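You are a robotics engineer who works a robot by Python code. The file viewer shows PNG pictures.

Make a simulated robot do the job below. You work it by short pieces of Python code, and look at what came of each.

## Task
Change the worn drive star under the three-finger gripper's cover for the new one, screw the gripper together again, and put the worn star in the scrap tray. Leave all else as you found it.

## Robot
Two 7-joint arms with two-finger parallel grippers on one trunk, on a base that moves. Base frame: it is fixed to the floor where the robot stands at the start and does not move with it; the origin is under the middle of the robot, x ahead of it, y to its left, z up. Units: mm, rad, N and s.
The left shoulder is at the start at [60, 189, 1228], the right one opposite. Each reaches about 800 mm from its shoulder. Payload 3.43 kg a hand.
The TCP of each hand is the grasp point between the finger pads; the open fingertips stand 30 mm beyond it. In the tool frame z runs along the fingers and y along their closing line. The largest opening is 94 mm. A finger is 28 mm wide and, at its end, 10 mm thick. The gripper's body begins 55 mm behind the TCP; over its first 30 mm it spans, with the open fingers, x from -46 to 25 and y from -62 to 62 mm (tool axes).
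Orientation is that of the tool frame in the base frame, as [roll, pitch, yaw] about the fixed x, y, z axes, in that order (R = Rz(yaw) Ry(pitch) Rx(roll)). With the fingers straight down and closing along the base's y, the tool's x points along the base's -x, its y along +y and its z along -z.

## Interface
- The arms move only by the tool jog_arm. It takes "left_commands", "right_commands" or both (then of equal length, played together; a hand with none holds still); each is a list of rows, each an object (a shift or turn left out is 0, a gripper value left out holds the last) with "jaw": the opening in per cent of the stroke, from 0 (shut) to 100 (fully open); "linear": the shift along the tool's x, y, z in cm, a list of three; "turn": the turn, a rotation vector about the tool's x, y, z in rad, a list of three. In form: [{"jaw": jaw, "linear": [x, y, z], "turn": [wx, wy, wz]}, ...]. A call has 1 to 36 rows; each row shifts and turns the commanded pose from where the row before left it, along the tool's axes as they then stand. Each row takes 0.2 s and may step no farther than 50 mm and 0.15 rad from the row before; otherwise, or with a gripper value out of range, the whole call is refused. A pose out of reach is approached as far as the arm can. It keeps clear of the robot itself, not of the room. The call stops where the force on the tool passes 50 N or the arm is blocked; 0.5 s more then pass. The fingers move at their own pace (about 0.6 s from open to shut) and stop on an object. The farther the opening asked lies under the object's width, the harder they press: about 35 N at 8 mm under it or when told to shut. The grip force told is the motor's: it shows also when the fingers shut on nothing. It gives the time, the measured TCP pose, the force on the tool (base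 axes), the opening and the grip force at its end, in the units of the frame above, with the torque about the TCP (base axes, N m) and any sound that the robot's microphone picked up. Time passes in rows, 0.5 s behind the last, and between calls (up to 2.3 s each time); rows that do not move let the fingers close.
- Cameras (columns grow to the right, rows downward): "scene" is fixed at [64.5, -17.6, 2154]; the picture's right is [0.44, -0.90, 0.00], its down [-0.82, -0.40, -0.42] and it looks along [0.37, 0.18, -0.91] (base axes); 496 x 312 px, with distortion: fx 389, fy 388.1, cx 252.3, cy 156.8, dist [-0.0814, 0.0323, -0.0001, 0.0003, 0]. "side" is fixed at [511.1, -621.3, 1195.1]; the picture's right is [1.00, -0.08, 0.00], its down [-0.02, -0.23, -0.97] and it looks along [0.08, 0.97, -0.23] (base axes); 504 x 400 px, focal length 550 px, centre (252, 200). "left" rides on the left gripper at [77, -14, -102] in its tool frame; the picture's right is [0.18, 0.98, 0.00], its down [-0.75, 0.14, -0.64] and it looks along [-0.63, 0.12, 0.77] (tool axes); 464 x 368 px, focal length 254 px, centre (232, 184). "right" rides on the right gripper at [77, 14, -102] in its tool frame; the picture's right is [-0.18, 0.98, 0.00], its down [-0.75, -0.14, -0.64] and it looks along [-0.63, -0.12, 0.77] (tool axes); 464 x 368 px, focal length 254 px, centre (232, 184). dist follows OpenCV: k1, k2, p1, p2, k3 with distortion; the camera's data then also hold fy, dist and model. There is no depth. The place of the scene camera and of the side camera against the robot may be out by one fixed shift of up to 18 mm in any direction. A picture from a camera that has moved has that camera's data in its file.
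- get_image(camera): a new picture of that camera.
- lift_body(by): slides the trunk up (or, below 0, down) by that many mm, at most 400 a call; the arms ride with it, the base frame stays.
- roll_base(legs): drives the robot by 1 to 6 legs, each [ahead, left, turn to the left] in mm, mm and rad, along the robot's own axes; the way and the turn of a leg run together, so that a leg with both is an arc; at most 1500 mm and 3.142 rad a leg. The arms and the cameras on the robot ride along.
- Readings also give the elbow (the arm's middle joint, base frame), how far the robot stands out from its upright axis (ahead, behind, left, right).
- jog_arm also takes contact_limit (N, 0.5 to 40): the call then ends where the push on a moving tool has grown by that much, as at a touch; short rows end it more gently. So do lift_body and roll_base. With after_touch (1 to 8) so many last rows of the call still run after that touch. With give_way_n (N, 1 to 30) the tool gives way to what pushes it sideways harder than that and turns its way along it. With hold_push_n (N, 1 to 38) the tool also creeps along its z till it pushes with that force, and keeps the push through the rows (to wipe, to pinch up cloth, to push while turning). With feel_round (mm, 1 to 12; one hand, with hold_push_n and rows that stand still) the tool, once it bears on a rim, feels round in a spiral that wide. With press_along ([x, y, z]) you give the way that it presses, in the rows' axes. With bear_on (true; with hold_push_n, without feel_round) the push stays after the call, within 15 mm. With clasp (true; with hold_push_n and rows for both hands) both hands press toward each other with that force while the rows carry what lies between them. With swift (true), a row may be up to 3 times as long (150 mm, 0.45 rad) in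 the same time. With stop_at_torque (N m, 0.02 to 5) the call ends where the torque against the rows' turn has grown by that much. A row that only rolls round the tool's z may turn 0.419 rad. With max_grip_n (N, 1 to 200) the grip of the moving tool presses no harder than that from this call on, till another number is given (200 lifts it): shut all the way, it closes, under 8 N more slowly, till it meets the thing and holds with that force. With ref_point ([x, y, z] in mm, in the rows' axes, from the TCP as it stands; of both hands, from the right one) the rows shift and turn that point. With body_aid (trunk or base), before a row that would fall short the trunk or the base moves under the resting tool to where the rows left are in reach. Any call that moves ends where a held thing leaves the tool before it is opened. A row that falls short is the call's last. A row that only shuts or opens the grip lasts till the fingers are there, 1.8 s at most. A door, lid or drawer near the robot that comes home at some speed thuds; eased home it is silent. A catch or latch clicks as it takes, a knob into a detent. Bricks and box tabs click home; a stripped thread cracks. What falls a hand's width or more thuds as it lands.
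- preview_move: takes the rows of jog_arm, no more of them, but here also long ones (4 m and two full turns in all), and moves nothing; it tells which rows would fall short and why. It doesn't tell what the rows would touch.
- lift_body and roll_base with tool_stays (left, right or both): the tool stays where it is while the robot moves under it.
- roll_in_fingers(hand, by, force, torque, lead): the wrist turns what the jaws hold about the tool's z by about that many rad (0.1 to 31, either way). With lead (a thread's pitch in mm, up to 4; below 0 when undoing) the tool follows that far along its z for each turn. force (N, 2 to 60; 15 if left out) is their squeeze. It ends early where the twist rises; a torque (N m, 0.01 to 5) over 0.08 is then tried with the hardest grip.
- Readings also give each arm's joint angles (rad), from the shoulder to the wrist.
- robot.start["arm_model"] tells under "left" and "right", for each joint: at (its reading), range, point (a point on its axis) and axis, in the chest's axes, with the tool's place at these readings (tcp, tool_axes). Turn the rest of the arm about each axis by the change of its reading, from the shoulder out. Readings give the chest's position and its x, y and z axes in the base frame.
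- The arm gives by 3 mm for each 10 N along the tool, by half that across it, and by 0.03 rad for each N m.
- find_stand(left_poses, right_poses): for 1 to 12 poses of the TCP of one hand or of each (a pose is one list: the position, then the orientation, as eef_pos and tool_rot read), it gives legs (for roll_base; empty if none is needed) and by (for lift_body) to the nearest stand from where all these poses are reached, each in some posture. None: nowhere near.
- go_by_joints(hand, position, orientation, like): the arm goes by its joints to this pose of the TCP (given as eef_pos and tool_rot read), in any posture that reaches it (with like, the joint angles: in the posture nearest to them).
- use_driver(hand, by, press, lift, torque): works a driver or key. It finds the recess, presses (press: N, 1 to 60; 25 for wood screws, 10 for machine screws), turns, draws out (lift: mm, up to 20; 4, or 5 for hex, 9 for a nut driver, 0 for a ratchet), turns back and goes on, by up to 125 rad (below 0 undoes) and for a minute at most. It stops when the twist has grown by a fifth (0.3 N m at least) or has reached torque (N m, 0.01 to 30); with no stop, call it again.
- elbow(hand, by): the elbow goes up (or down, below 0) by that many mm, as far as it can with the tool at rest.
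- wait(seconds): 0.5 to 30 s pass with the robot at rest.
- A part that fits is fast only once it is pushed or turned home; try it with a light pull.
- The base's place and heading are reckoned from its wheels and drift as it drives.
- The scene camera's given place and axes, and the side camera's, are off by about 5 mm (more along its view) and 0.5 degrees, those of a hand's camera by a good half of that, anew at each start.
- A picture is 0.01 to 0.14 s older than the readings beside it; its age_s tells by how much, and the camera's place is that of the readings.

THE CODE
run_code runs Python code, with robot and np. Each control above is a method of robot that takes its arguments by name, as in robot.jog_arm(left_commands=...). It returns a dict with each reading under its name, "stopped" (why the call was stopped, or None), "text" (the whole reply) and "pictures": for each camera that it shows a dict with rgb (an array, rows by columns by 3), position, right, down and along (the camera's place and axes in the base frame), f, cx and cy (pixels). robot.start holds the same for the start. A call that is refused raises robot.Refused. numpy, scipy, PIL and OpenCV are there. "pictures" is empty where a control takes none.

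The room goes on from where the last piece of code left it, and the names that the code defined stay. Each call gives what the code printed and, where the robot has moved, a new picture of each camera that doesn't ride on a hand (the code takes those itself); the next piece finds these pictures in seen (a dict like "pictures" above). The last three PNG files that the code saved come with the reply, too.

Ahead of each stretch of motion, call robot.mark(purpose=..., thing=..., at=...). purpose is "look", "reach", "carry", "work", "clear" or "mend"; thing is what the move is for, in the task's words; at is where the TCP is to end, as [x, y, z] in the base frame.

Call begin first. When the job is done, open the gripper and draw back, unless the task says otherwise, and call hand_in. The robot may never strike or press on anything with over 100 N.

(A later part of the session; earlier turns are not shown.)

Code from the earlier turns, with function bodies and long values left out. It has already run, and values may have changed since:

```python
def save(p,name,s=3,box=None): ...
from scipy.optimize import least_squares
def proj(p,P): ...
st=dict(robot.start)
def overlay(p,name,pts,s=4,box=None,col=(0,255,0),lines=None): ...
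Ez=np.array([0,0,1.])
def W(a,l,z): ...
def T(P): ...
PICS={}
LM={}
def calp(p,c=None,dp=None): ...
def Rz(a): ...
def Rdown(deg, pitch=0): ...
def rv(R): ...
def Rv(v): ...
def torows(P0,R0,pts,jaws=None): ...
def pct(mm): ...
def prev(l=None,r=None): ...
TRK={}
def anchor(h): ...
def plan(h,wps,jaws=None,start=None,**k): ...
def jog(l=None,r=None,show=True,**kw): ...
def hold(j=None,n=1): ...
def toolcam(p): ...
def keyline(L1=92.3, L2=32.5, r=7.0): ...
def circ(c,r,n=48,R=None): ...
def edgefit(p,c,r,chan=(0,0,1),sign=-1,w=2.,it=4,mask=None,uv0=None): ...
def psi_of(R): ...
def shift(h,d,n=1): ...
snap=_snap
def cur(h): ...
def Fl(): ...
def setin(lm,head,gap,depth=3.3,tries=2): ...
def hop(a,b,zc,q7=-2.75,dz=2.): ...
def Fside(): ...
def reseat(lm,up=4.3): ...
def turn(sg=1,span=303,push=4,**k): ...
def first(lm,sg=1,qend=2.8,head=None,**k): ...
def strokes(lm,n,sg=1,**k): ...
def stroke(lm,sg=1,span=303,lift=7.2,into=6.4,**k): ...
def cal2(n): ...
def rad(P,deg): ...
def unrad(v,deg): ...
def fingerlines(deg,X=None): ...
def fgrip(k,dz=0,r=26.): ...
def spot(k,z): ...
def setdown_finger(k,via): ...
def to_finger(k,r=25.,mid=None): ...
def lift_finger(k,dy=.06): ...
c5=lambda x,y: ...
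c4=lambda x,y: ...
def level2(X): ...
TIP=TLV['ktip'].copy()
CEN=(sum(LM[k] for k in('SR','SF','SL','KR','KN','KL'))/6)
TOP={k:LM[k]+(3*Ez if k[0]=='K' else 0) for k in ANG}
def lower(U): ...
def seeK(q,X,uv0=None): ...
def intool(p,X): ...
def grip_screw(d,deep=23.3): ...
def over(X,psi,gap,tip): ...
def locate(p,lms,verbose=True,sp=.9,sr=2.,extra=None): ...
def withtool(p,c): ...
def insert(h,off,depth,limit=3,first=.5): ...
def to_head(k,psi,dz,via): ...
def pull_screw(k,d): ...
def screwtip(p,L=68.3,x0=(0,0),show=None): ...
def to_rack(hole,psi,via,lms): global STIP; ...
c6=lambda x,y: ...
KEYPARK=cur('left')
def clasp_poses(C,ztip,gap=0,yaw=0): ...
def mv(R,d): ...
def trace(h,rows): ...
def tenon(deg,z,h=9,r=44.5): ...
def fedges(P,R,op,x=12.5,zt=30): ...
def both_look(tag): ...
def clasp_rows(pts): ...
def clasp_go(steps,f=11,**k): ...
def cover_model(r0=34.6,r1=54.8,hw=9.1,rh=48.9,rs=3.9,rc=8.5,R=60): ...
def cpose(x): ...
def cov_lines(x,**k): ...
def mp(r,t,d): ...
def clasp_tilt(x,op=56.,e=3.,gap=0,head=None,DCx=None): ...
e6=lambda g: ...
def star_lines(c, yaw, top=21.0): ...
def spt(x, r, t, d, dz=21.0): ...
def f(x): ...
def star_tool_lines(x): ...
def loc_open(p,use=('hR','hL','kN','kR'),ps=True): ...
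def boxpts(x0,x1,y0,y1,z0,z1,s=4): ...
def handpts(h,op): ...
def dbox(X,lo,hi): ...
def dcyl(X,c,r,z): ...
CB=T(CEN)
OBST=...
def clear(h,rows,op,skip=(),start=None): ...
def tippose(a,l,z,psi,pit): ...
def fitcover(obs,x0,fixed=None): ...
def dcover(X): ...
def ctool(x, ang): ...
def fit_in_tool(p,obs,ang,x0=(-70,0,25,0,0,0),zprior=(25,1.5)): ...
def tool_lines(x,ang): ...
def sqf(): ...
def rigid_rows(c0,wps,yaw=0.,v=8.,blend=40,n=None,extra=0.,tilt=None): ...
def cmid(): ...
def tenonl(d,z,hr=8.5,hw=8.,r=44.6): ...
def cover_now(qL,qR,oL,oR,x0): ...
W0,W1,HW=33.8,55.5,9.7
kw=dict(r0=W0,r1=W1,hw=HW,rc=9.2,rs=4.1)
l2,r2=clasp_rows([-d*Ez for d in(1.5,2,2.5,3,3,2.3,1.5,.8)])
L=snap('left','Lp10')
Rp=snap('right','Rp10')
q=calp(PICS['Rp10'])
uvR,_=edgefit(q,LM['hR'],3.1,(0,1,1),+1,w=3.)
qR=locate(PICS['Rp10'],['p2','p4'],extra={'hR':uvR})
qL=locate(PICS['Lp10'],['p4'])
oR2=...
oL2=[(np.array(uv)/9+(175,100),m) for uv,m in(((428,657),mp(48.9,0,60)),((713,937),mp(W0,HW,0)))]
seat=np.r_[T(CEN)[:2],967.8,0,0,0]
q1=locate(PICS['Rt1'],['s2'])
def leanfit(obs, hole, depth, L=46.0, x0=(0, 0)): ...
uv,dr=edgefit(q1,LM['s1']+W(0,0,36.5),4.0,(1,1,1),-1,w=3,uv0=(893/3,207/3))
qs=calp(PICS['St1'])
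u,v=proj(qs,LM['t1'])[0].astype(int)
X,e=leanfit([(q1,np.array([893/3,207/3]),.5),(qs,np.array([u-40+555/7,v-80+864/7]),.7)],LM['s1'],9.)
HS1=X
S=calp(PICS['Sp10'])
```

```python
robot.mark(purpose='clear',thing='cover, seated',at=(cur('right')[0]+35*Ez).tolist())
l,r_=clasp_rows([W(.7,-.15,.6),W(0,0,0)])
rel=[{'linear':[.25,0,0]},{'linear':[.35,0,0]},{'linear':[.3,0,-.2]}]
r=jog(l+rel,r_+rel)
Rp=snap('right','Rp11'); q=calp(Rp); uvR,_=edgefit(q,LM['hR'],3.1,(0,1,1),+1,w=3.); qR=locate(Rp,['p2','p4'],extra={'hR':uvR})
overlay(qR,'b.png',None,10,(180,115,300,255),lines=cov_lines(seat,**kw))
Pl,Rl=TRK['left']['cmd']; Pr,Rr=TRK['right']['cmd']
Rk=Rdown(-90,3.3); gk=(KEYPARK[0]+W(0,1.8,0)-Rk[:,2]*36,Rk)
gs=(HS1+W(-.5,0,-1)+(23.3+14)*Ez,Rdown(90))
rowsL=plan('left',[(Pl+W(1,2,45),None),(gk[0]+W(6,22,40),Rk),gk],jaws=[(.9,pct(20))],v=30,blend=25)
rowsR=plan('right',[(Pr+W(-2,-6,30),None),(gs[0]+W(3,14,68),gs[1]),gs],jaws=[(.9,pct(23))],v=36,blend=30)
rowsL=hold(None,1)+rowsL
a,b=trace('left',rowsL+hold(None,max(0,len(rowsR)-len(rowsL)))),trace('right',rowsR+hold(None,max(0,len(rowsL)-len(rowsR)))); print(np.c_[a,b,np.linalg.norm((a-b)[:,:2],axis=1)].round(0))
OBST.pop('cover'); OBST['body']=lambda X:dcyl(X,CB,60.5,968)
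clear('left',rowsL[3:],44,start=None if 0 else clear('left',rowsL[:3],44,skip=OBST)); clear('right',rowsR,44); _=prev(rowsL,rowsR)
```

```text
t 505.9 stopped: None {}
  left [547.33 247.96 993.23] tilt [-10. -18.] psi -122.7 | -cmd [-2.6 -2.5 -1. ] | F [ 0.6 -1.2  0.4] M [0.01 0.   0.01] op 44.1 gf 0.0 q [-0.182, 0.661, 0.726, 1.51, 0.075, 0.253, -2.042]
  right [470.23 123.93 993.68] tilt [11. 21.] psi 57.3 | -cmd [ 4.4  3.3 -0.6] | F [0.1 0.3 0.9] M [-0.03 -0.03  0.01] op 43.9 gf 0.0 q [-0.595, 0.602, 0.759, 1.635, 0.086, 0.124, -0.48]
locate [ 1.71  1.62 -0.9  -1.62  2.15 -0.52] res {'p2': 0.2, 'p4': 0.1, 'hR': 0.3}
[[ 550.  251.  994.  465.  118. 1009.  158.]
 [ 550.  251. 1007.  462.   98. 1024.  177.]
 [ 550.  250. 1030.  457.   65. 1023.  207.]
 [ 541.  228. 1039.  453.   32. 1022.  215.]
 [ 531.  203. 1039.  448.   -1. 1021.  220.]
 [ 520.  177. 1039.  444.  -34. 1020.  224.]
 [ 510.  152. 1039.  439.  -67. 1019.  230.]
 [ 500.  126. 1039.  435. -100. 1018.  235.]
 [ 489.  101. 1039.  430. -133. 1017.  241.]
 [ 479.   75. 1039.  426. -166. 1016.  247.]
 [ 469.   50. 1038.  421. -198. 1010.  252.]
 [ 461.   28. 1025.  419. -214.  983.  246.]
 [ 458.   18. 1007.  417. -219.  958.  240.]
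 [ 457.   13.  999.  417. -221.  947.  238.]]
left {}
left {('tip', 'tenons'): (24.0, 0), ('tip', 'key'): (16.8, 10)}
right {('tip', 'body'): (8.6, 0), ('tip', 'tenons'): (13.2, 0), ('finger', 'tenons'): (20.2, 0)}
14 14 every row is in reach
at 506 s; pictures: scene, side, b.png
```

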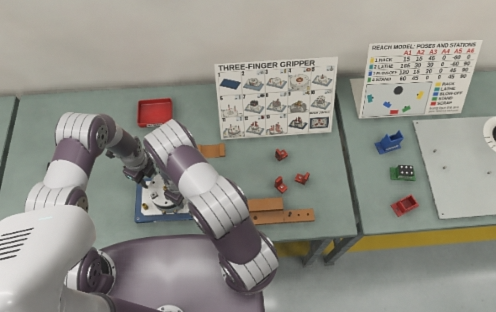

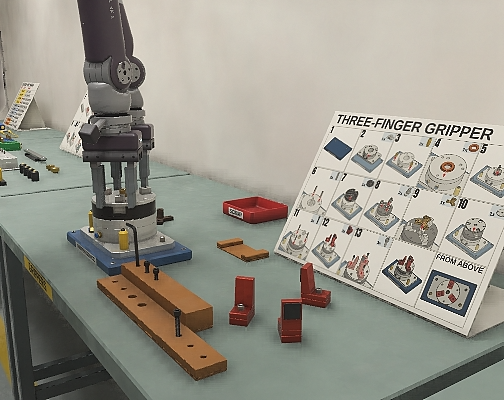

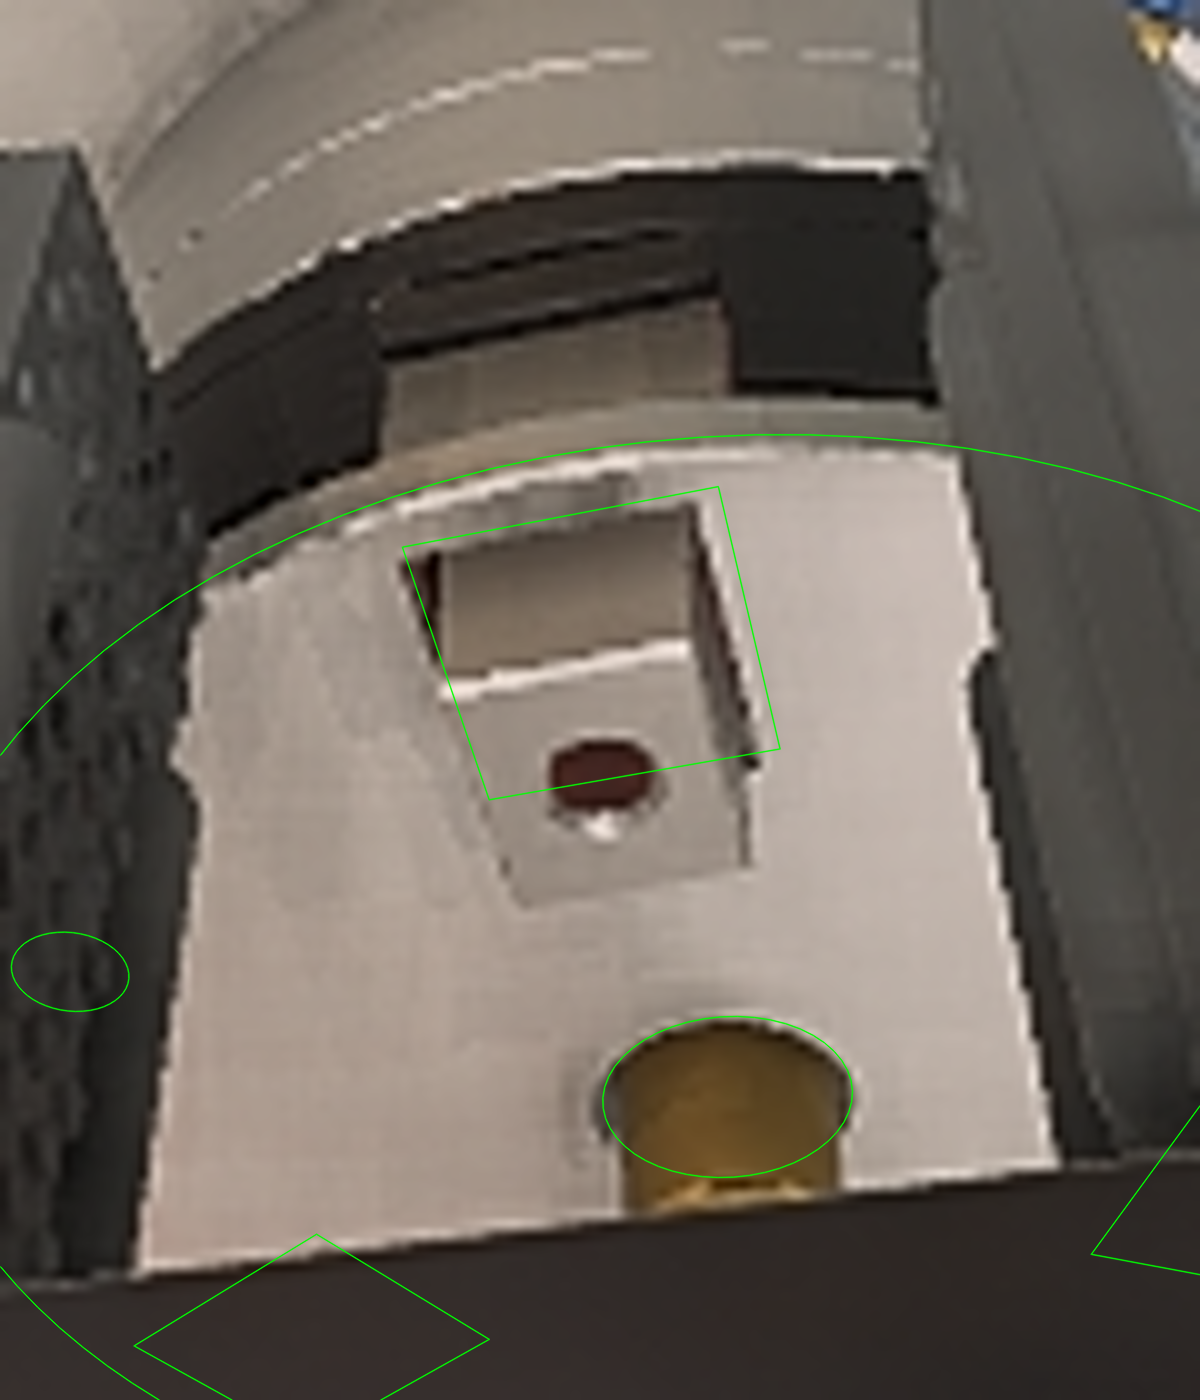

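```python
robot.mark(purpose='reach',thing='hex key (left hand) and first cover screw (right hand)',at=(gs[0]-14*Ez).tolist())
r=jog(rowsL,rowsR)
L=snap('left','Lk0'); Rp=snap('right','Rs0'); S=snap('side','Sk0')
qL=locate(L,['d1','d2','b1','b2']); qR=locate(Rp,['s2','s3'])
kl=KEYPARK[0]+(TIP+keyline())@KEYPARK[1].T
overlay(qL,'a.png',None,9,(170,40,300,180),lines=[kl,circ(LM['t1'],3.6)])
overlay(qR,'b.png',None,10,(180,50,290,170),lines=[circ(HS1+W(-.5,0,-1),5),circ(LM['s1'],3.6)])
overlay(calp(S),'c.png',None,10,(85,170,185,280),lines=[kl])
```

```text
t 510.0 stopped: None {}
  left [ 455.81    9.75 1000.36] tilt [-10. -65.] psi -89.6 | -cmd [-0.7 -3.   1.4] | F [ 0.3 -0.1 -0.2] M [ 0.01  0.   -0.03] op 20.0 gf 0.1 q [-0.84, 0.74, 0.613, 1.464, 0.178, 0.286, -0.906]
  right [ 423.79 -216.41  943.75] tilt [15. 14.] psi 90.1 | -cmd [ 5.8  4.3 -2.8] | F [-0.2  0.2 -0.7] M [ 0.04  0.   -0.01] op 23.5 gf 0.0 q [0.609, 0.34, 1.457, 1.218, 0.166, 0.122, -2.339]
locate [ 0.26  0.27  1.47 -0.01 -0.15 -0.64] res {'d1': 0.2, 'd2': 0.1, 'b1': 0.2, 'b2': 0.2}
locate [-0.76  0.8  -1.09  0.23  0.26  0.57] res {'s2': 0.3, 's3': 0.2}
at 510 s; pictures: scene, side, a.png, b.png, c.png
```

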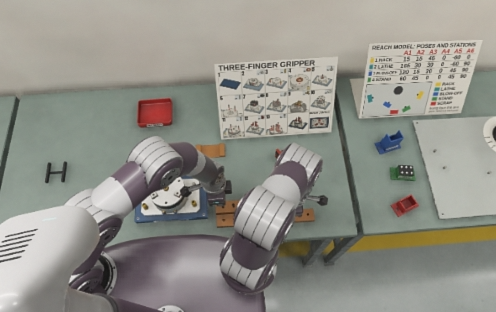

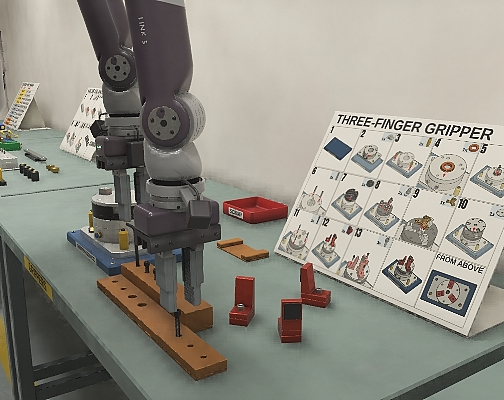

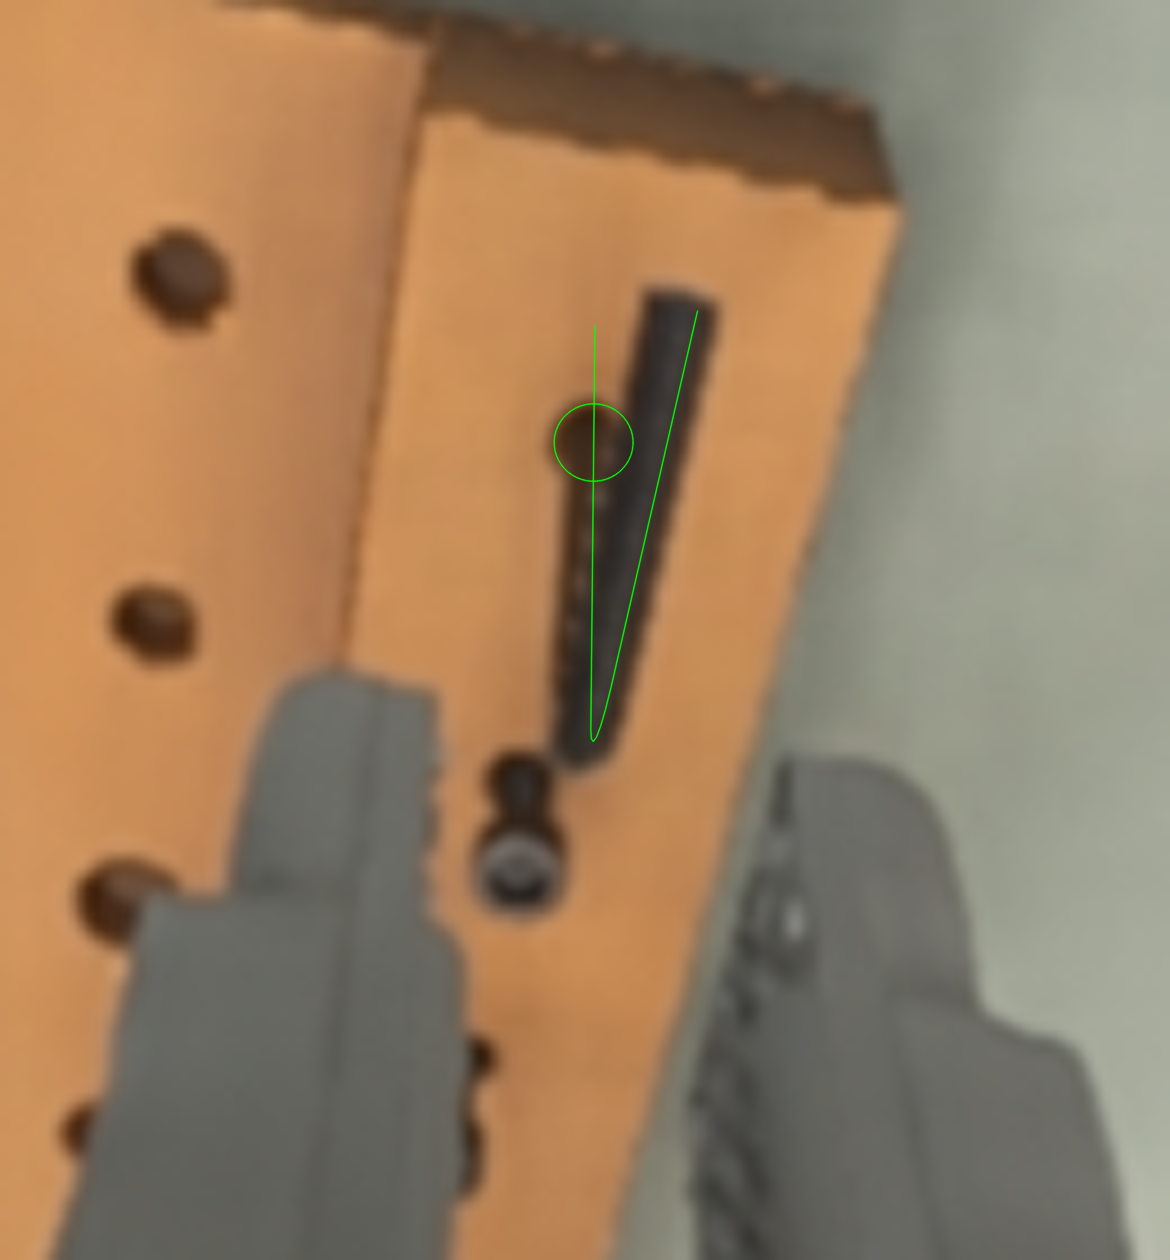

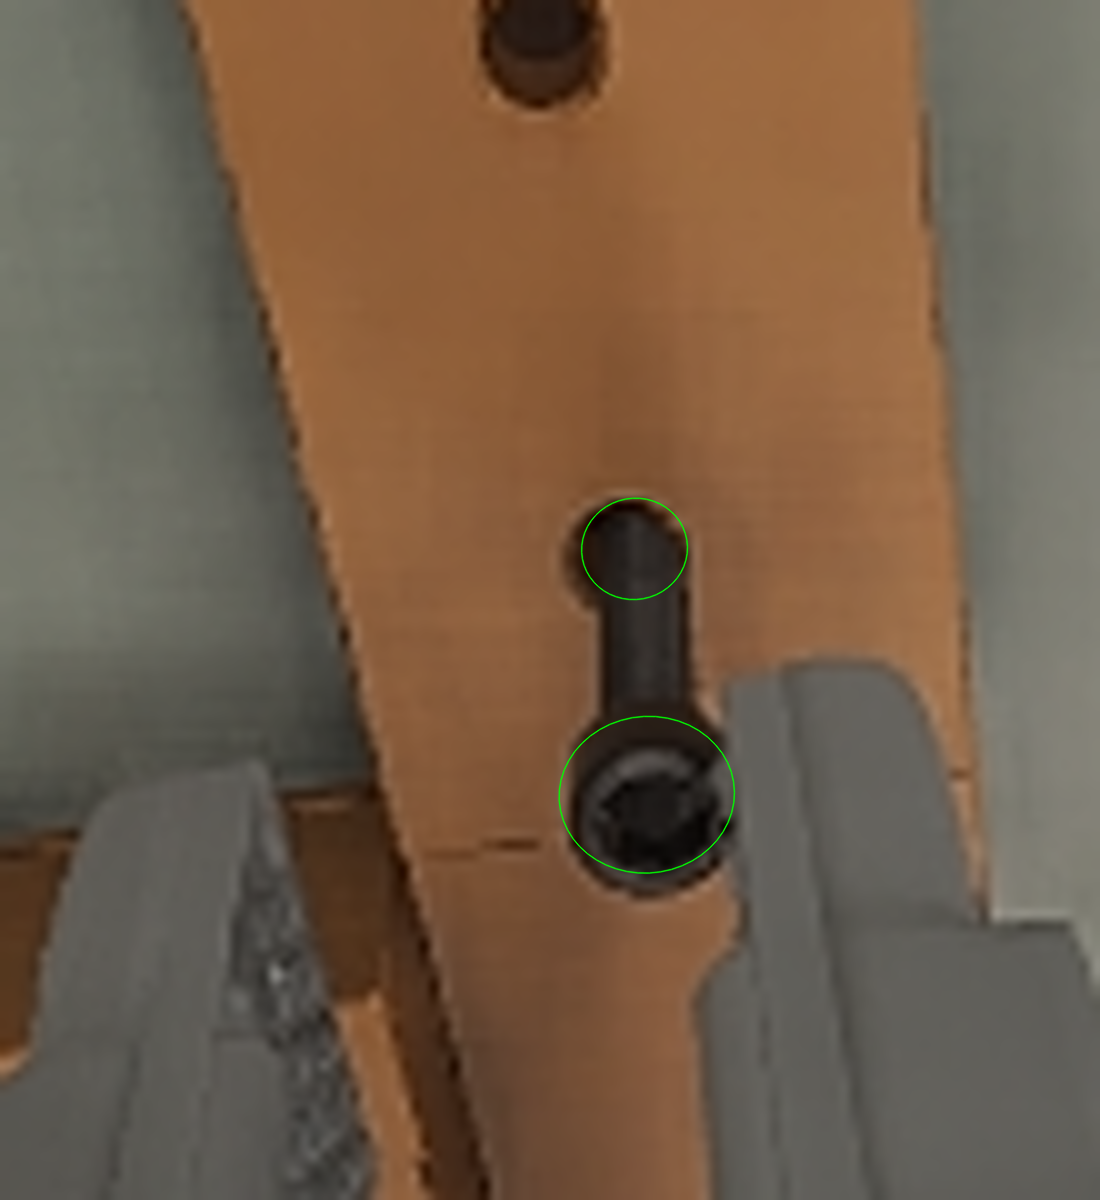

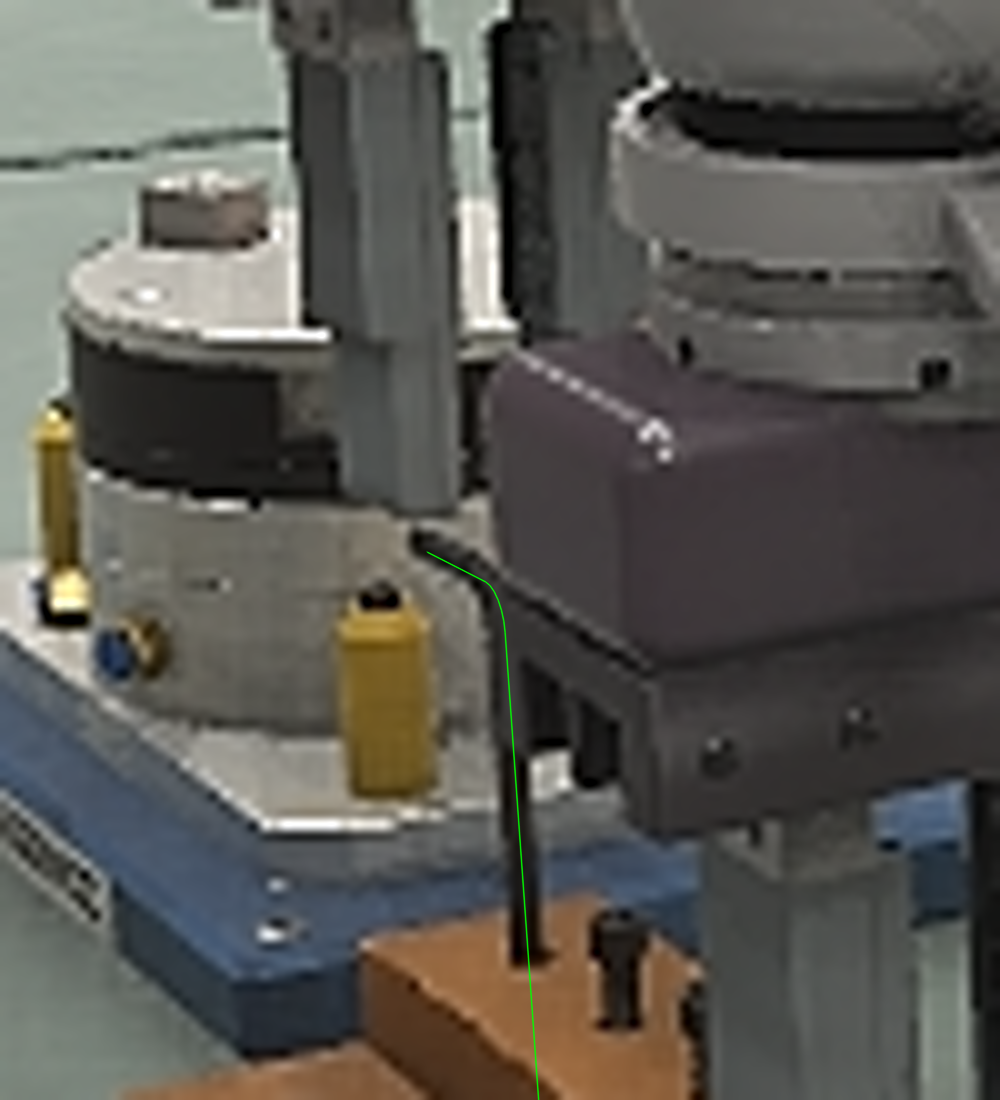

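```python
def goto_rows(h,q,goal,n=4,jaw=None,first=.8):
    """rows from the camera-located tool pose q['tool'] to the goal; side shift and turn come first"""
    P,R=q['tool']; d=goal[0]-P; w=rv(R.T@goal[1]); zt=goal[1][:,2]; along=d@zt; lat=d-along*zt
    fr=np.r_[first,1-first,np.zeros(n-2)]; wt=np.r_[.5,np.ones(n-2),.5]; wt/=wt.sum(); pts=[]; c=0; a=0
    for f_,t in zip(fr,wt):
        c+=f_; a+=t; pts.append((P+c*lat+a*along*zt,R@Rv(w*c),0))
    rows=torows(P,R,pts)
    if jaw is not None: rows[0]['jaw']=float(jaw)
    return rows
anchor('left'); anchor('right')
Y,dr=seeK(qR,np.r_[HS1[:2],909.9]); print(T(Y),dr,T(qR['tool'][0]),T(qL['tool'][0]))
gS=(Y+23.3*Ez,Rdown(90))
qk=locate(PICS['KEYPARK'],['d1','d2','b1']); print('parked grip by camera',T(qk['tool'][0]),(1000*T(qk['tool'][1][:,2])[:2]).round(0),psi_of(qk['tool'][1]))
Pk,Rk0=qk['tool']
def keypose(x):  # lean about the middle of the hole, yaw
    piv=Pk+Rk0@(TIP-[0,0,14]); M=Rv(W(x[0],x[1],0))@Rz(x[2]); return piv+M@(Pk-piv),M@Rk0
kloc=TIP+keyline(); ref=toolcam(PICS['KEYPARK'])
# reference points on the key, in the tool frame of the parked grip, from its own picture
print('ref end px',proj(ref,kloc[-1])[0]*1, (150+777/8,30+606/8))
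overlay(ref,'a.png',None,9,(170,60,300,180),lines=[kloc])
```

```text
[ 416.9  -219.59  909.9 ] -0.2653923176450986 [ 423.39 -217.22  945.67] [ 456.14    9.11 1000.04]
locate [-0.18  0.31 -0.04  0.19 -0.66  1.05] res {'d1': 0.2, 'd2': 0.1, 'b1': 0.3}
parked grip by camera [456.94   9.07 962.63] [  1. -37.] -90.00386186878413
ref end px [246.96 106.  ] (247.125, 105.75)
at 510 s; pictures: a.png
```

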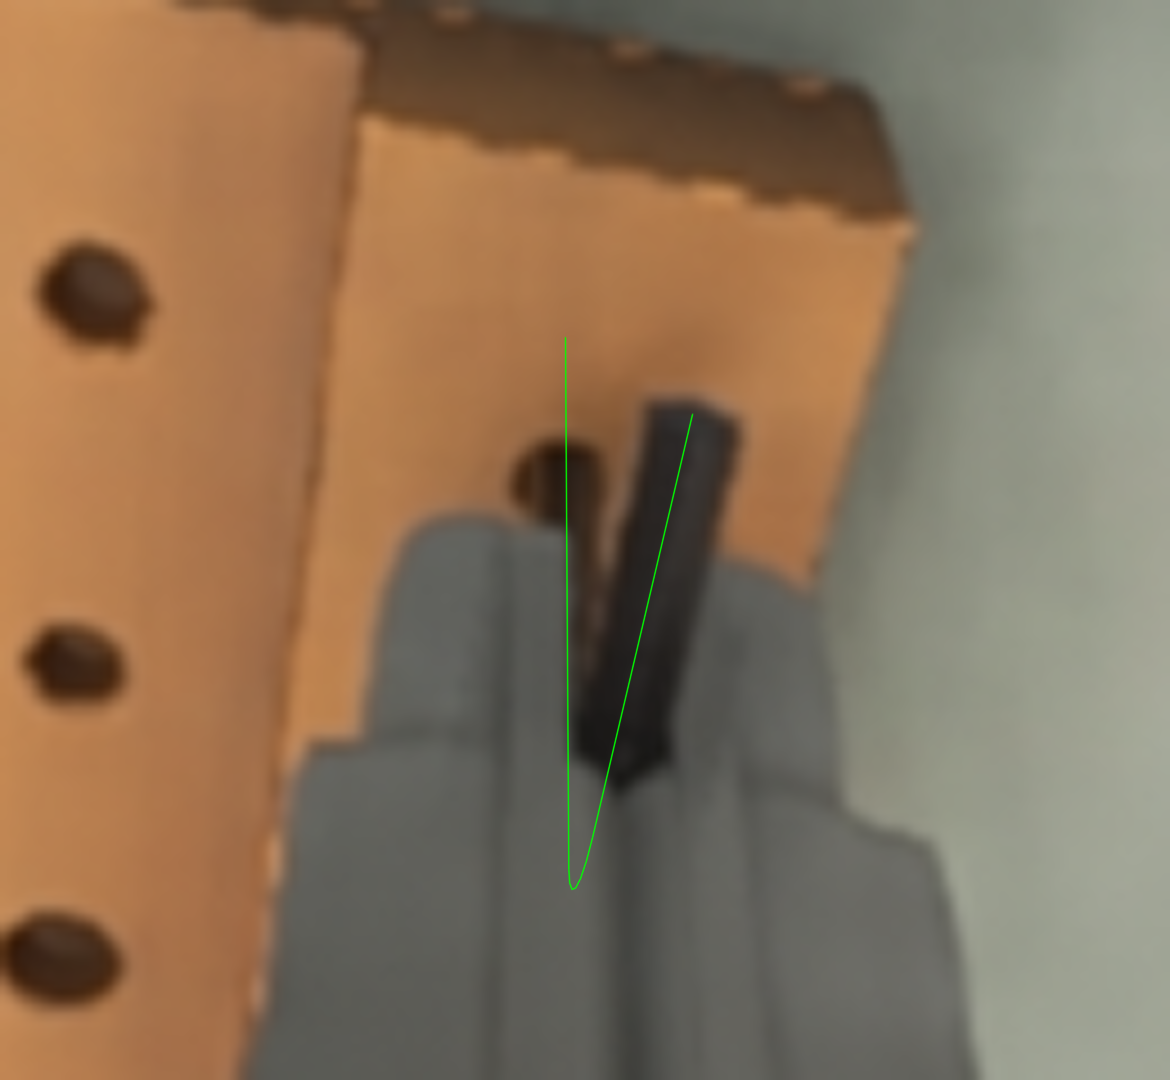

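```python
def f(x):
    P,R=keypose(x); U=proj(qL,P+kloc@R.T); return np.r_[U[-1]-(170+681/9,40+303/9),(U[U[:,1].argmax()]-(170+585/9,40+737/9))*[1,.5],x[2]*3]
s=least_squares(f,[0,0,0]); print(np.degrees(s.x).round(2),s.fun.round(2)); gK=keypose(s.x); print(T(gK[0]),(1000*T(gK[1][:,2])[:2]).round(0),psi_of(gK[1]))
rl=goto_rows('left',qL,gK,6,pct(13))+hold(0.,2); rr=goto_rows('right',qR,gS,5,pct(20))+hold(None,1)+hold(0.,2)
robot.mark(purpose='reach',thing='hex key (left hand) and first cover screw (right hand)',at=gS[0].tolist())
r=jog(rl,rr)
L=snap('left','Lk1'); Rp=snap('right','Rs1')
overlay(toolcam(L),'a.png',None,9,(170,60,300,180),lines=[kloc])
overlay(toolcam(Rp),'b.png',None,12,(195,70,275,170),lines=[circ(np.array([0,0,23.3]),5),circ(np.array([0,0,29.3]),5),circ(np.array([0,0,59.5]),3)])
```

```text
[-0.36 -0.58  0.7 ] [ 0.   -0.01 -0.01  0.04  0.04]
[456.02   9.61 962.59] [ 12. -44.] -89.33088430341778
t 512.2 stopped: None {'left_mean force': [0.06, 0.33, 0.44], 'right_mean force': [0.32, -0.32, 0.12]}
  left [455.25  10.69 963.26] tilt [ 14. -44.] psi -89.3 | -cmd [-0.2  0.2  0.2] | F [ 0.6 -0.2 -0.4] M [-0.02 -0.01  0.01] op 4.2 gf 34.6 q [-0.857, 0.855, 0.611, 1.4, 0.084, 0.23, -0.791]
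  right [ 415.78 -219.18  930.48] tilt [ 3. -1.] psi 90.2 | -cmd [-0.8 -0.2 -0.4] | F [0.2 0.7 0. ] M [-0.01 -0.04  0.  ] op 8.3 gf 34.5 q [0.621, 0.421, 1.407, 1.237, 0.017, 0.072, -2.201]
at 512 s; pictures: scene, side, a.png, b.png
```

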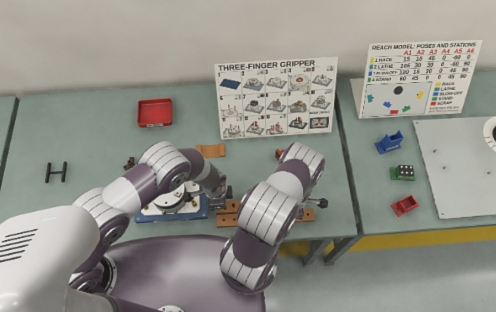

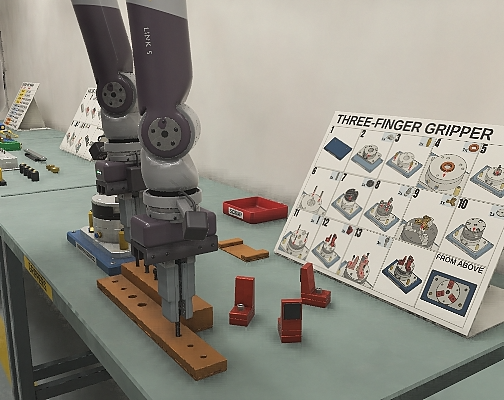

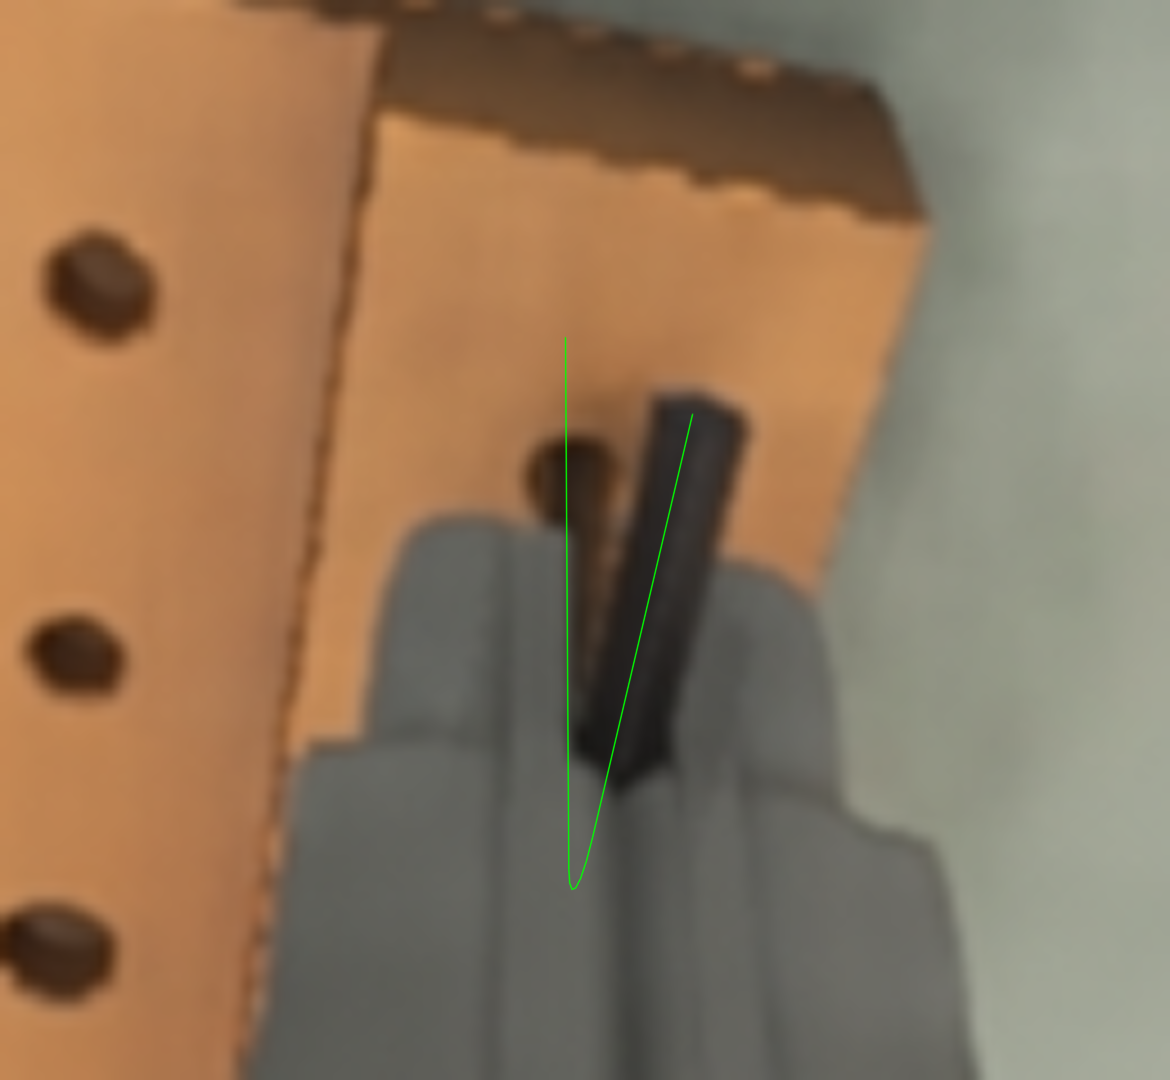

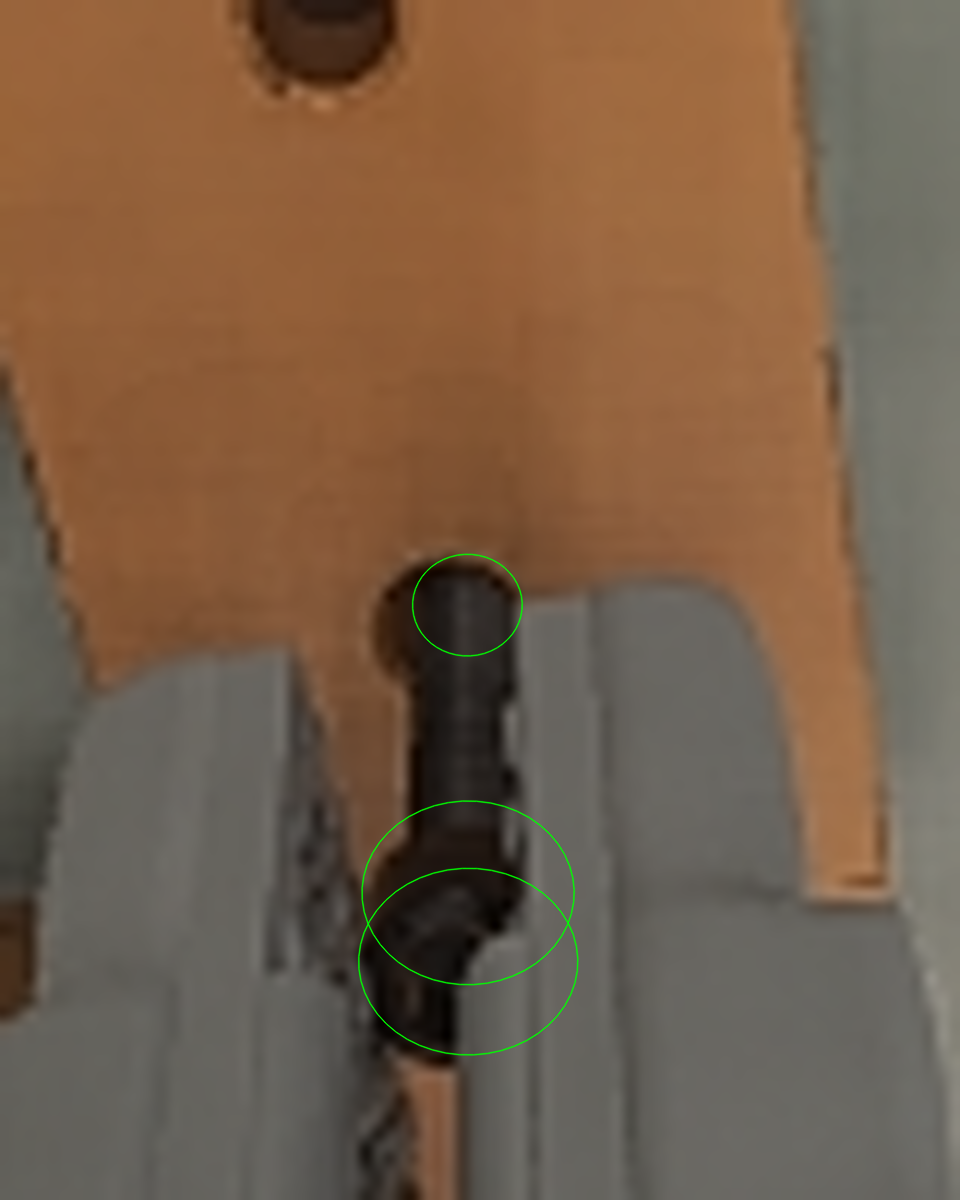

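```python
robot.mark(purpose='carry',thing='hex key out of the rack; first cover screw to its hole',at=(TOP['KL']+27*Ez).tolist())
r=jog([{'linear':[0,0,-d/10]} for d in(3,7,9,9,8)],sum([shift('right',d*Ez) for d in(2,4,6,9,9)],[]),contact_limit=5)
assert not r['stopped']
L=snap('left','Lk2'); Rp=snap('right','Rs2')
overlay(toolcam(L),'a.png',[TIP],14,(205,75,275,145),lines=[kloc])
STIP=screwtip(Rp,L=66.5); print(STIP)
overlay(toolcam(Rp),'b.png',[STIP],14,(205,85,265,165),lines=[circ(STIP,2.7)])
Pl,Rl=TRK['left']['cmd']; Pr,Rr=TRK['right']['cmd']
rowsL=plan('left',[(Pl+W(3,15,95),Rdown(-75)),(W(490,200,1112),Rdown(-20)),(W(520,410,1112),Rdown(45))],v=34,blend=40)
g=over(np.r_[TOP['KL'][:2],967.8],90,12,STIP)
rowsR=plan('right',[(Pr+W(5,10,105),None),(g[0]+W(-2,-10,24),g[1]),g],v=36,blend=40,n=len(rowsL)+3)
a,b=trace('left',rowsL+hold(None,3)),trace('right',rowsR); print(np.c_[a,b,np.linalg.norm((a-b)[:,:2],axis=1)].round(0)); _=prev(rowsL,rowsR)
```

```text
t 514.2 stopped: None {}
  left [452.65  12.14 999.3 ] tilt [ 14. -44.] psi -89.2 | -cmd [-1.6  0.1  0.2] | F [-0.6  0.4  0. ] M [ 0.02 -0.01 -0.04] op 4.2 gf 35.5 q [-0.86, 0.738, 0.607, 1.484, 0.07, 0.269, -0.775]
  right [ 415.07 -218.66  960.  ] tilt [ 4. -1.] psi 90.2 | -cmd [-1.   0.2 -0.6] | F [ 0.1 -0.   0.1] M [-0.02  0.01  0.01] op 8.3 gf 35.2 q [0.621, 0.297, 1.396, 1.34, 0.014, 0.103, -2.197]
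[-0.6 -0.  66.5]
[[ 455.   14. 1014.  417. -218.  972.  235.]
 [ 456.   19. 1041.  418. -216.  993.  238.]
 [ 457.   26. 1073.  419. -213. 1017.  242.]
 [ 460.   42. 1093.  420. -209. 1042.  255.]
 [ 464.   64. 1098.  425. -194. 1060.  261.]
 [ 468.   87. 1100.  431. -171. 1066.  260.]
 [ 473.  109. 1103.  437. -147. 1066.  259.]
 [ 477.  132. 1105.  443. -123. 1067.  257.]
 [ 481.  154. 1107.  449.  -99. 1067.  255.]
 [ 486.  177. 1110.  455.  -75. 1067.  254.]
 [ 490.  199. 1111.  461.  -51. 1067.  252.]
 [ 493.  222. 1112.  467.  -27. 1068.  251.]
 [ 497.  246. 1112.  473.   -3. 1068.  250.]
 [ 500.  269. 1112.  479.   21. 1068.  248.]
 [ 503.  292. 1112.  485.   45. 1068.  247.]
 [ 506.  315. 1112.  491.   69. 1069.  246.]
 [ 510.  338. 1112.  498.   93. 1069.  245.]
 [ 513.  361. 1112.  504.  117. 1069.  244.]
 [ 516.  385. 1112.  510.  141. 1069.  243.]
 [ 519.  402. 1112.  516.  165. 1070.  237.]
 [ 520.  410. 1112.  522.  189. 1070.  221.]
 [ 520.  410. 1112.  528.  213. 1069.  197.]
 [ 520.  410. 1112.  530.  224. 1054.  187.]
 [ 520.  410. 1112.  531.  227. 1046.  183.]]
21 24 every row is in reach
at 514 s; pictures: scene, side, a.png, b.png
```

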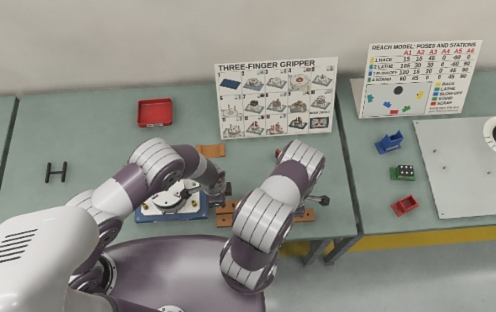

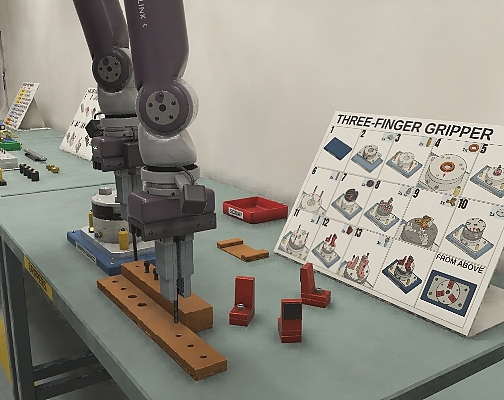

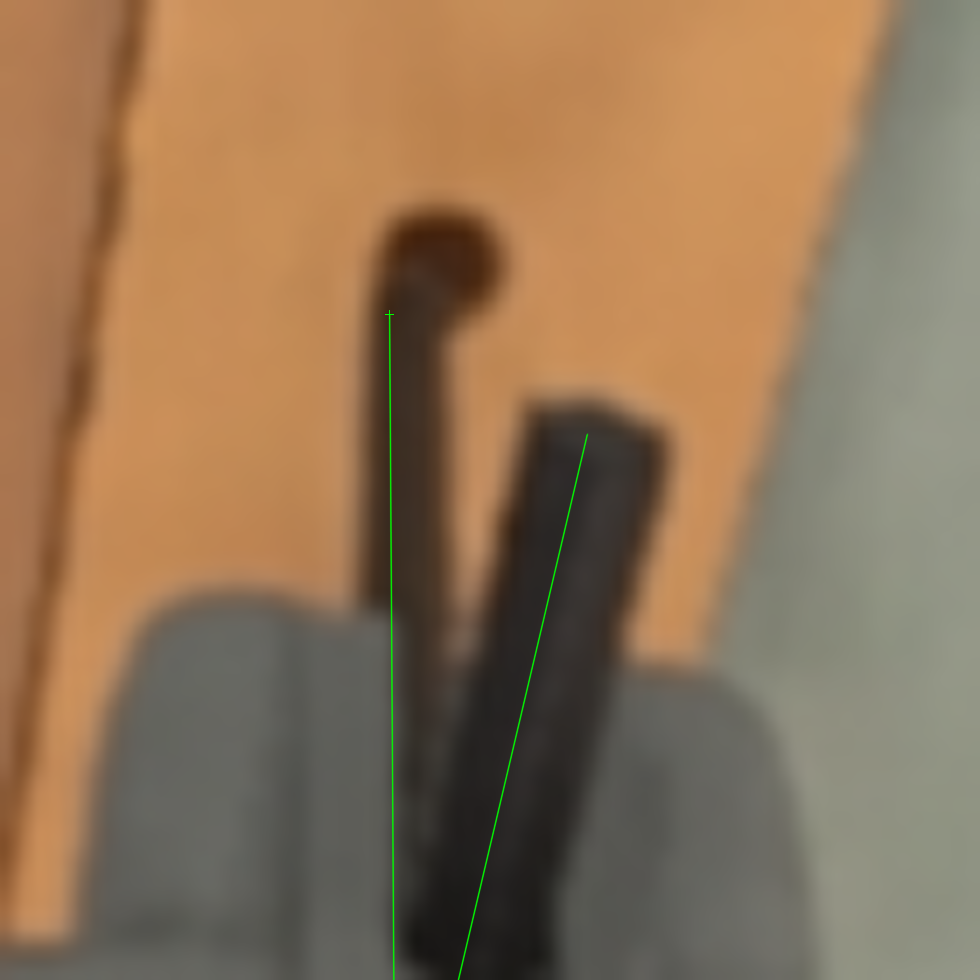

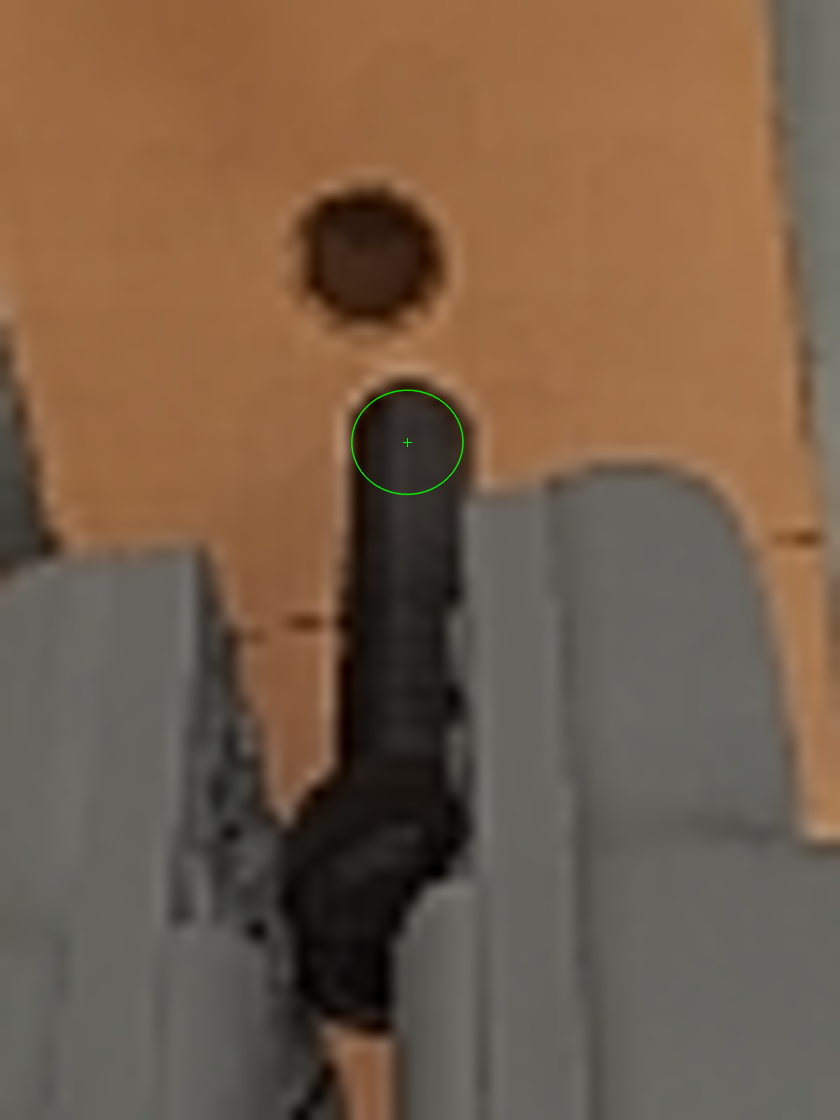

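```python
r=jog(rowsL,rowsR)
L=snap('left','Lk3'); Rp=snap('right','Rs3')
q=calp(Rp); ex={l:edgefit(q,LM[l],3.1,(0,1,1),+1,w=3.)[0] for l in('hF','hR')}; ex['hub']=edgefit(q,LM['hub'],4.6,(1,1,0),+1,w=3.)[0]
qR=locate(Rp,[],extra=ex) if 0 else None
print({k:proj(q,LM[k])[0].round(0).tolist() for k in('hF','hR','hL','hub','p1','p2','p3','p4','nR','nL')})
save(Rp,'b.png',3); save(L,'a.png',14,(205,75,275,145))
```

```text
t 520.1 stopped: None {}
  left [ 523.76  408.07 1110.2 ] tilt [-1.  1.] psi 44.4 | -cmd [ 2.8 -1.4 -1.3] | F [ 1.1  0.4 -0.8] M [ 0.02  0.03 -0.01] op 4.2 gf 34.7 q [0.272, 0.34, 0.583, 1.805, -0.005, 0.414, 0.499]
  right [ 530.68  226.17 1047.13] tilt [-0.  0.] psi 90.2 | -cmd [-0.2 -0.6  0.6] | F [ 0.8  0.7 -0.3] M [ 0.01 -0.02 -0.02] op 8.3 gf 34.4 q [-0.71, 0.59, 0.873, 1.031, 0.0, 0.646, -0.852]
{'hF': [186.0, 55.0], 'hR': [300.0, -61.0], 'hL': [302.0, 99.0], 'hub': [261.0, 41.0], 'p1': [346.0, -247.0], 'p2': [119.0, -171.0], 'p3': [208.0, 141.0], 'p4': [326.0, 121.0], 'nR': [173.0, -118.0], 'nL': [226.0, 121.0]}
at 520 s; pictures: scene, side, b.png, a.png
```

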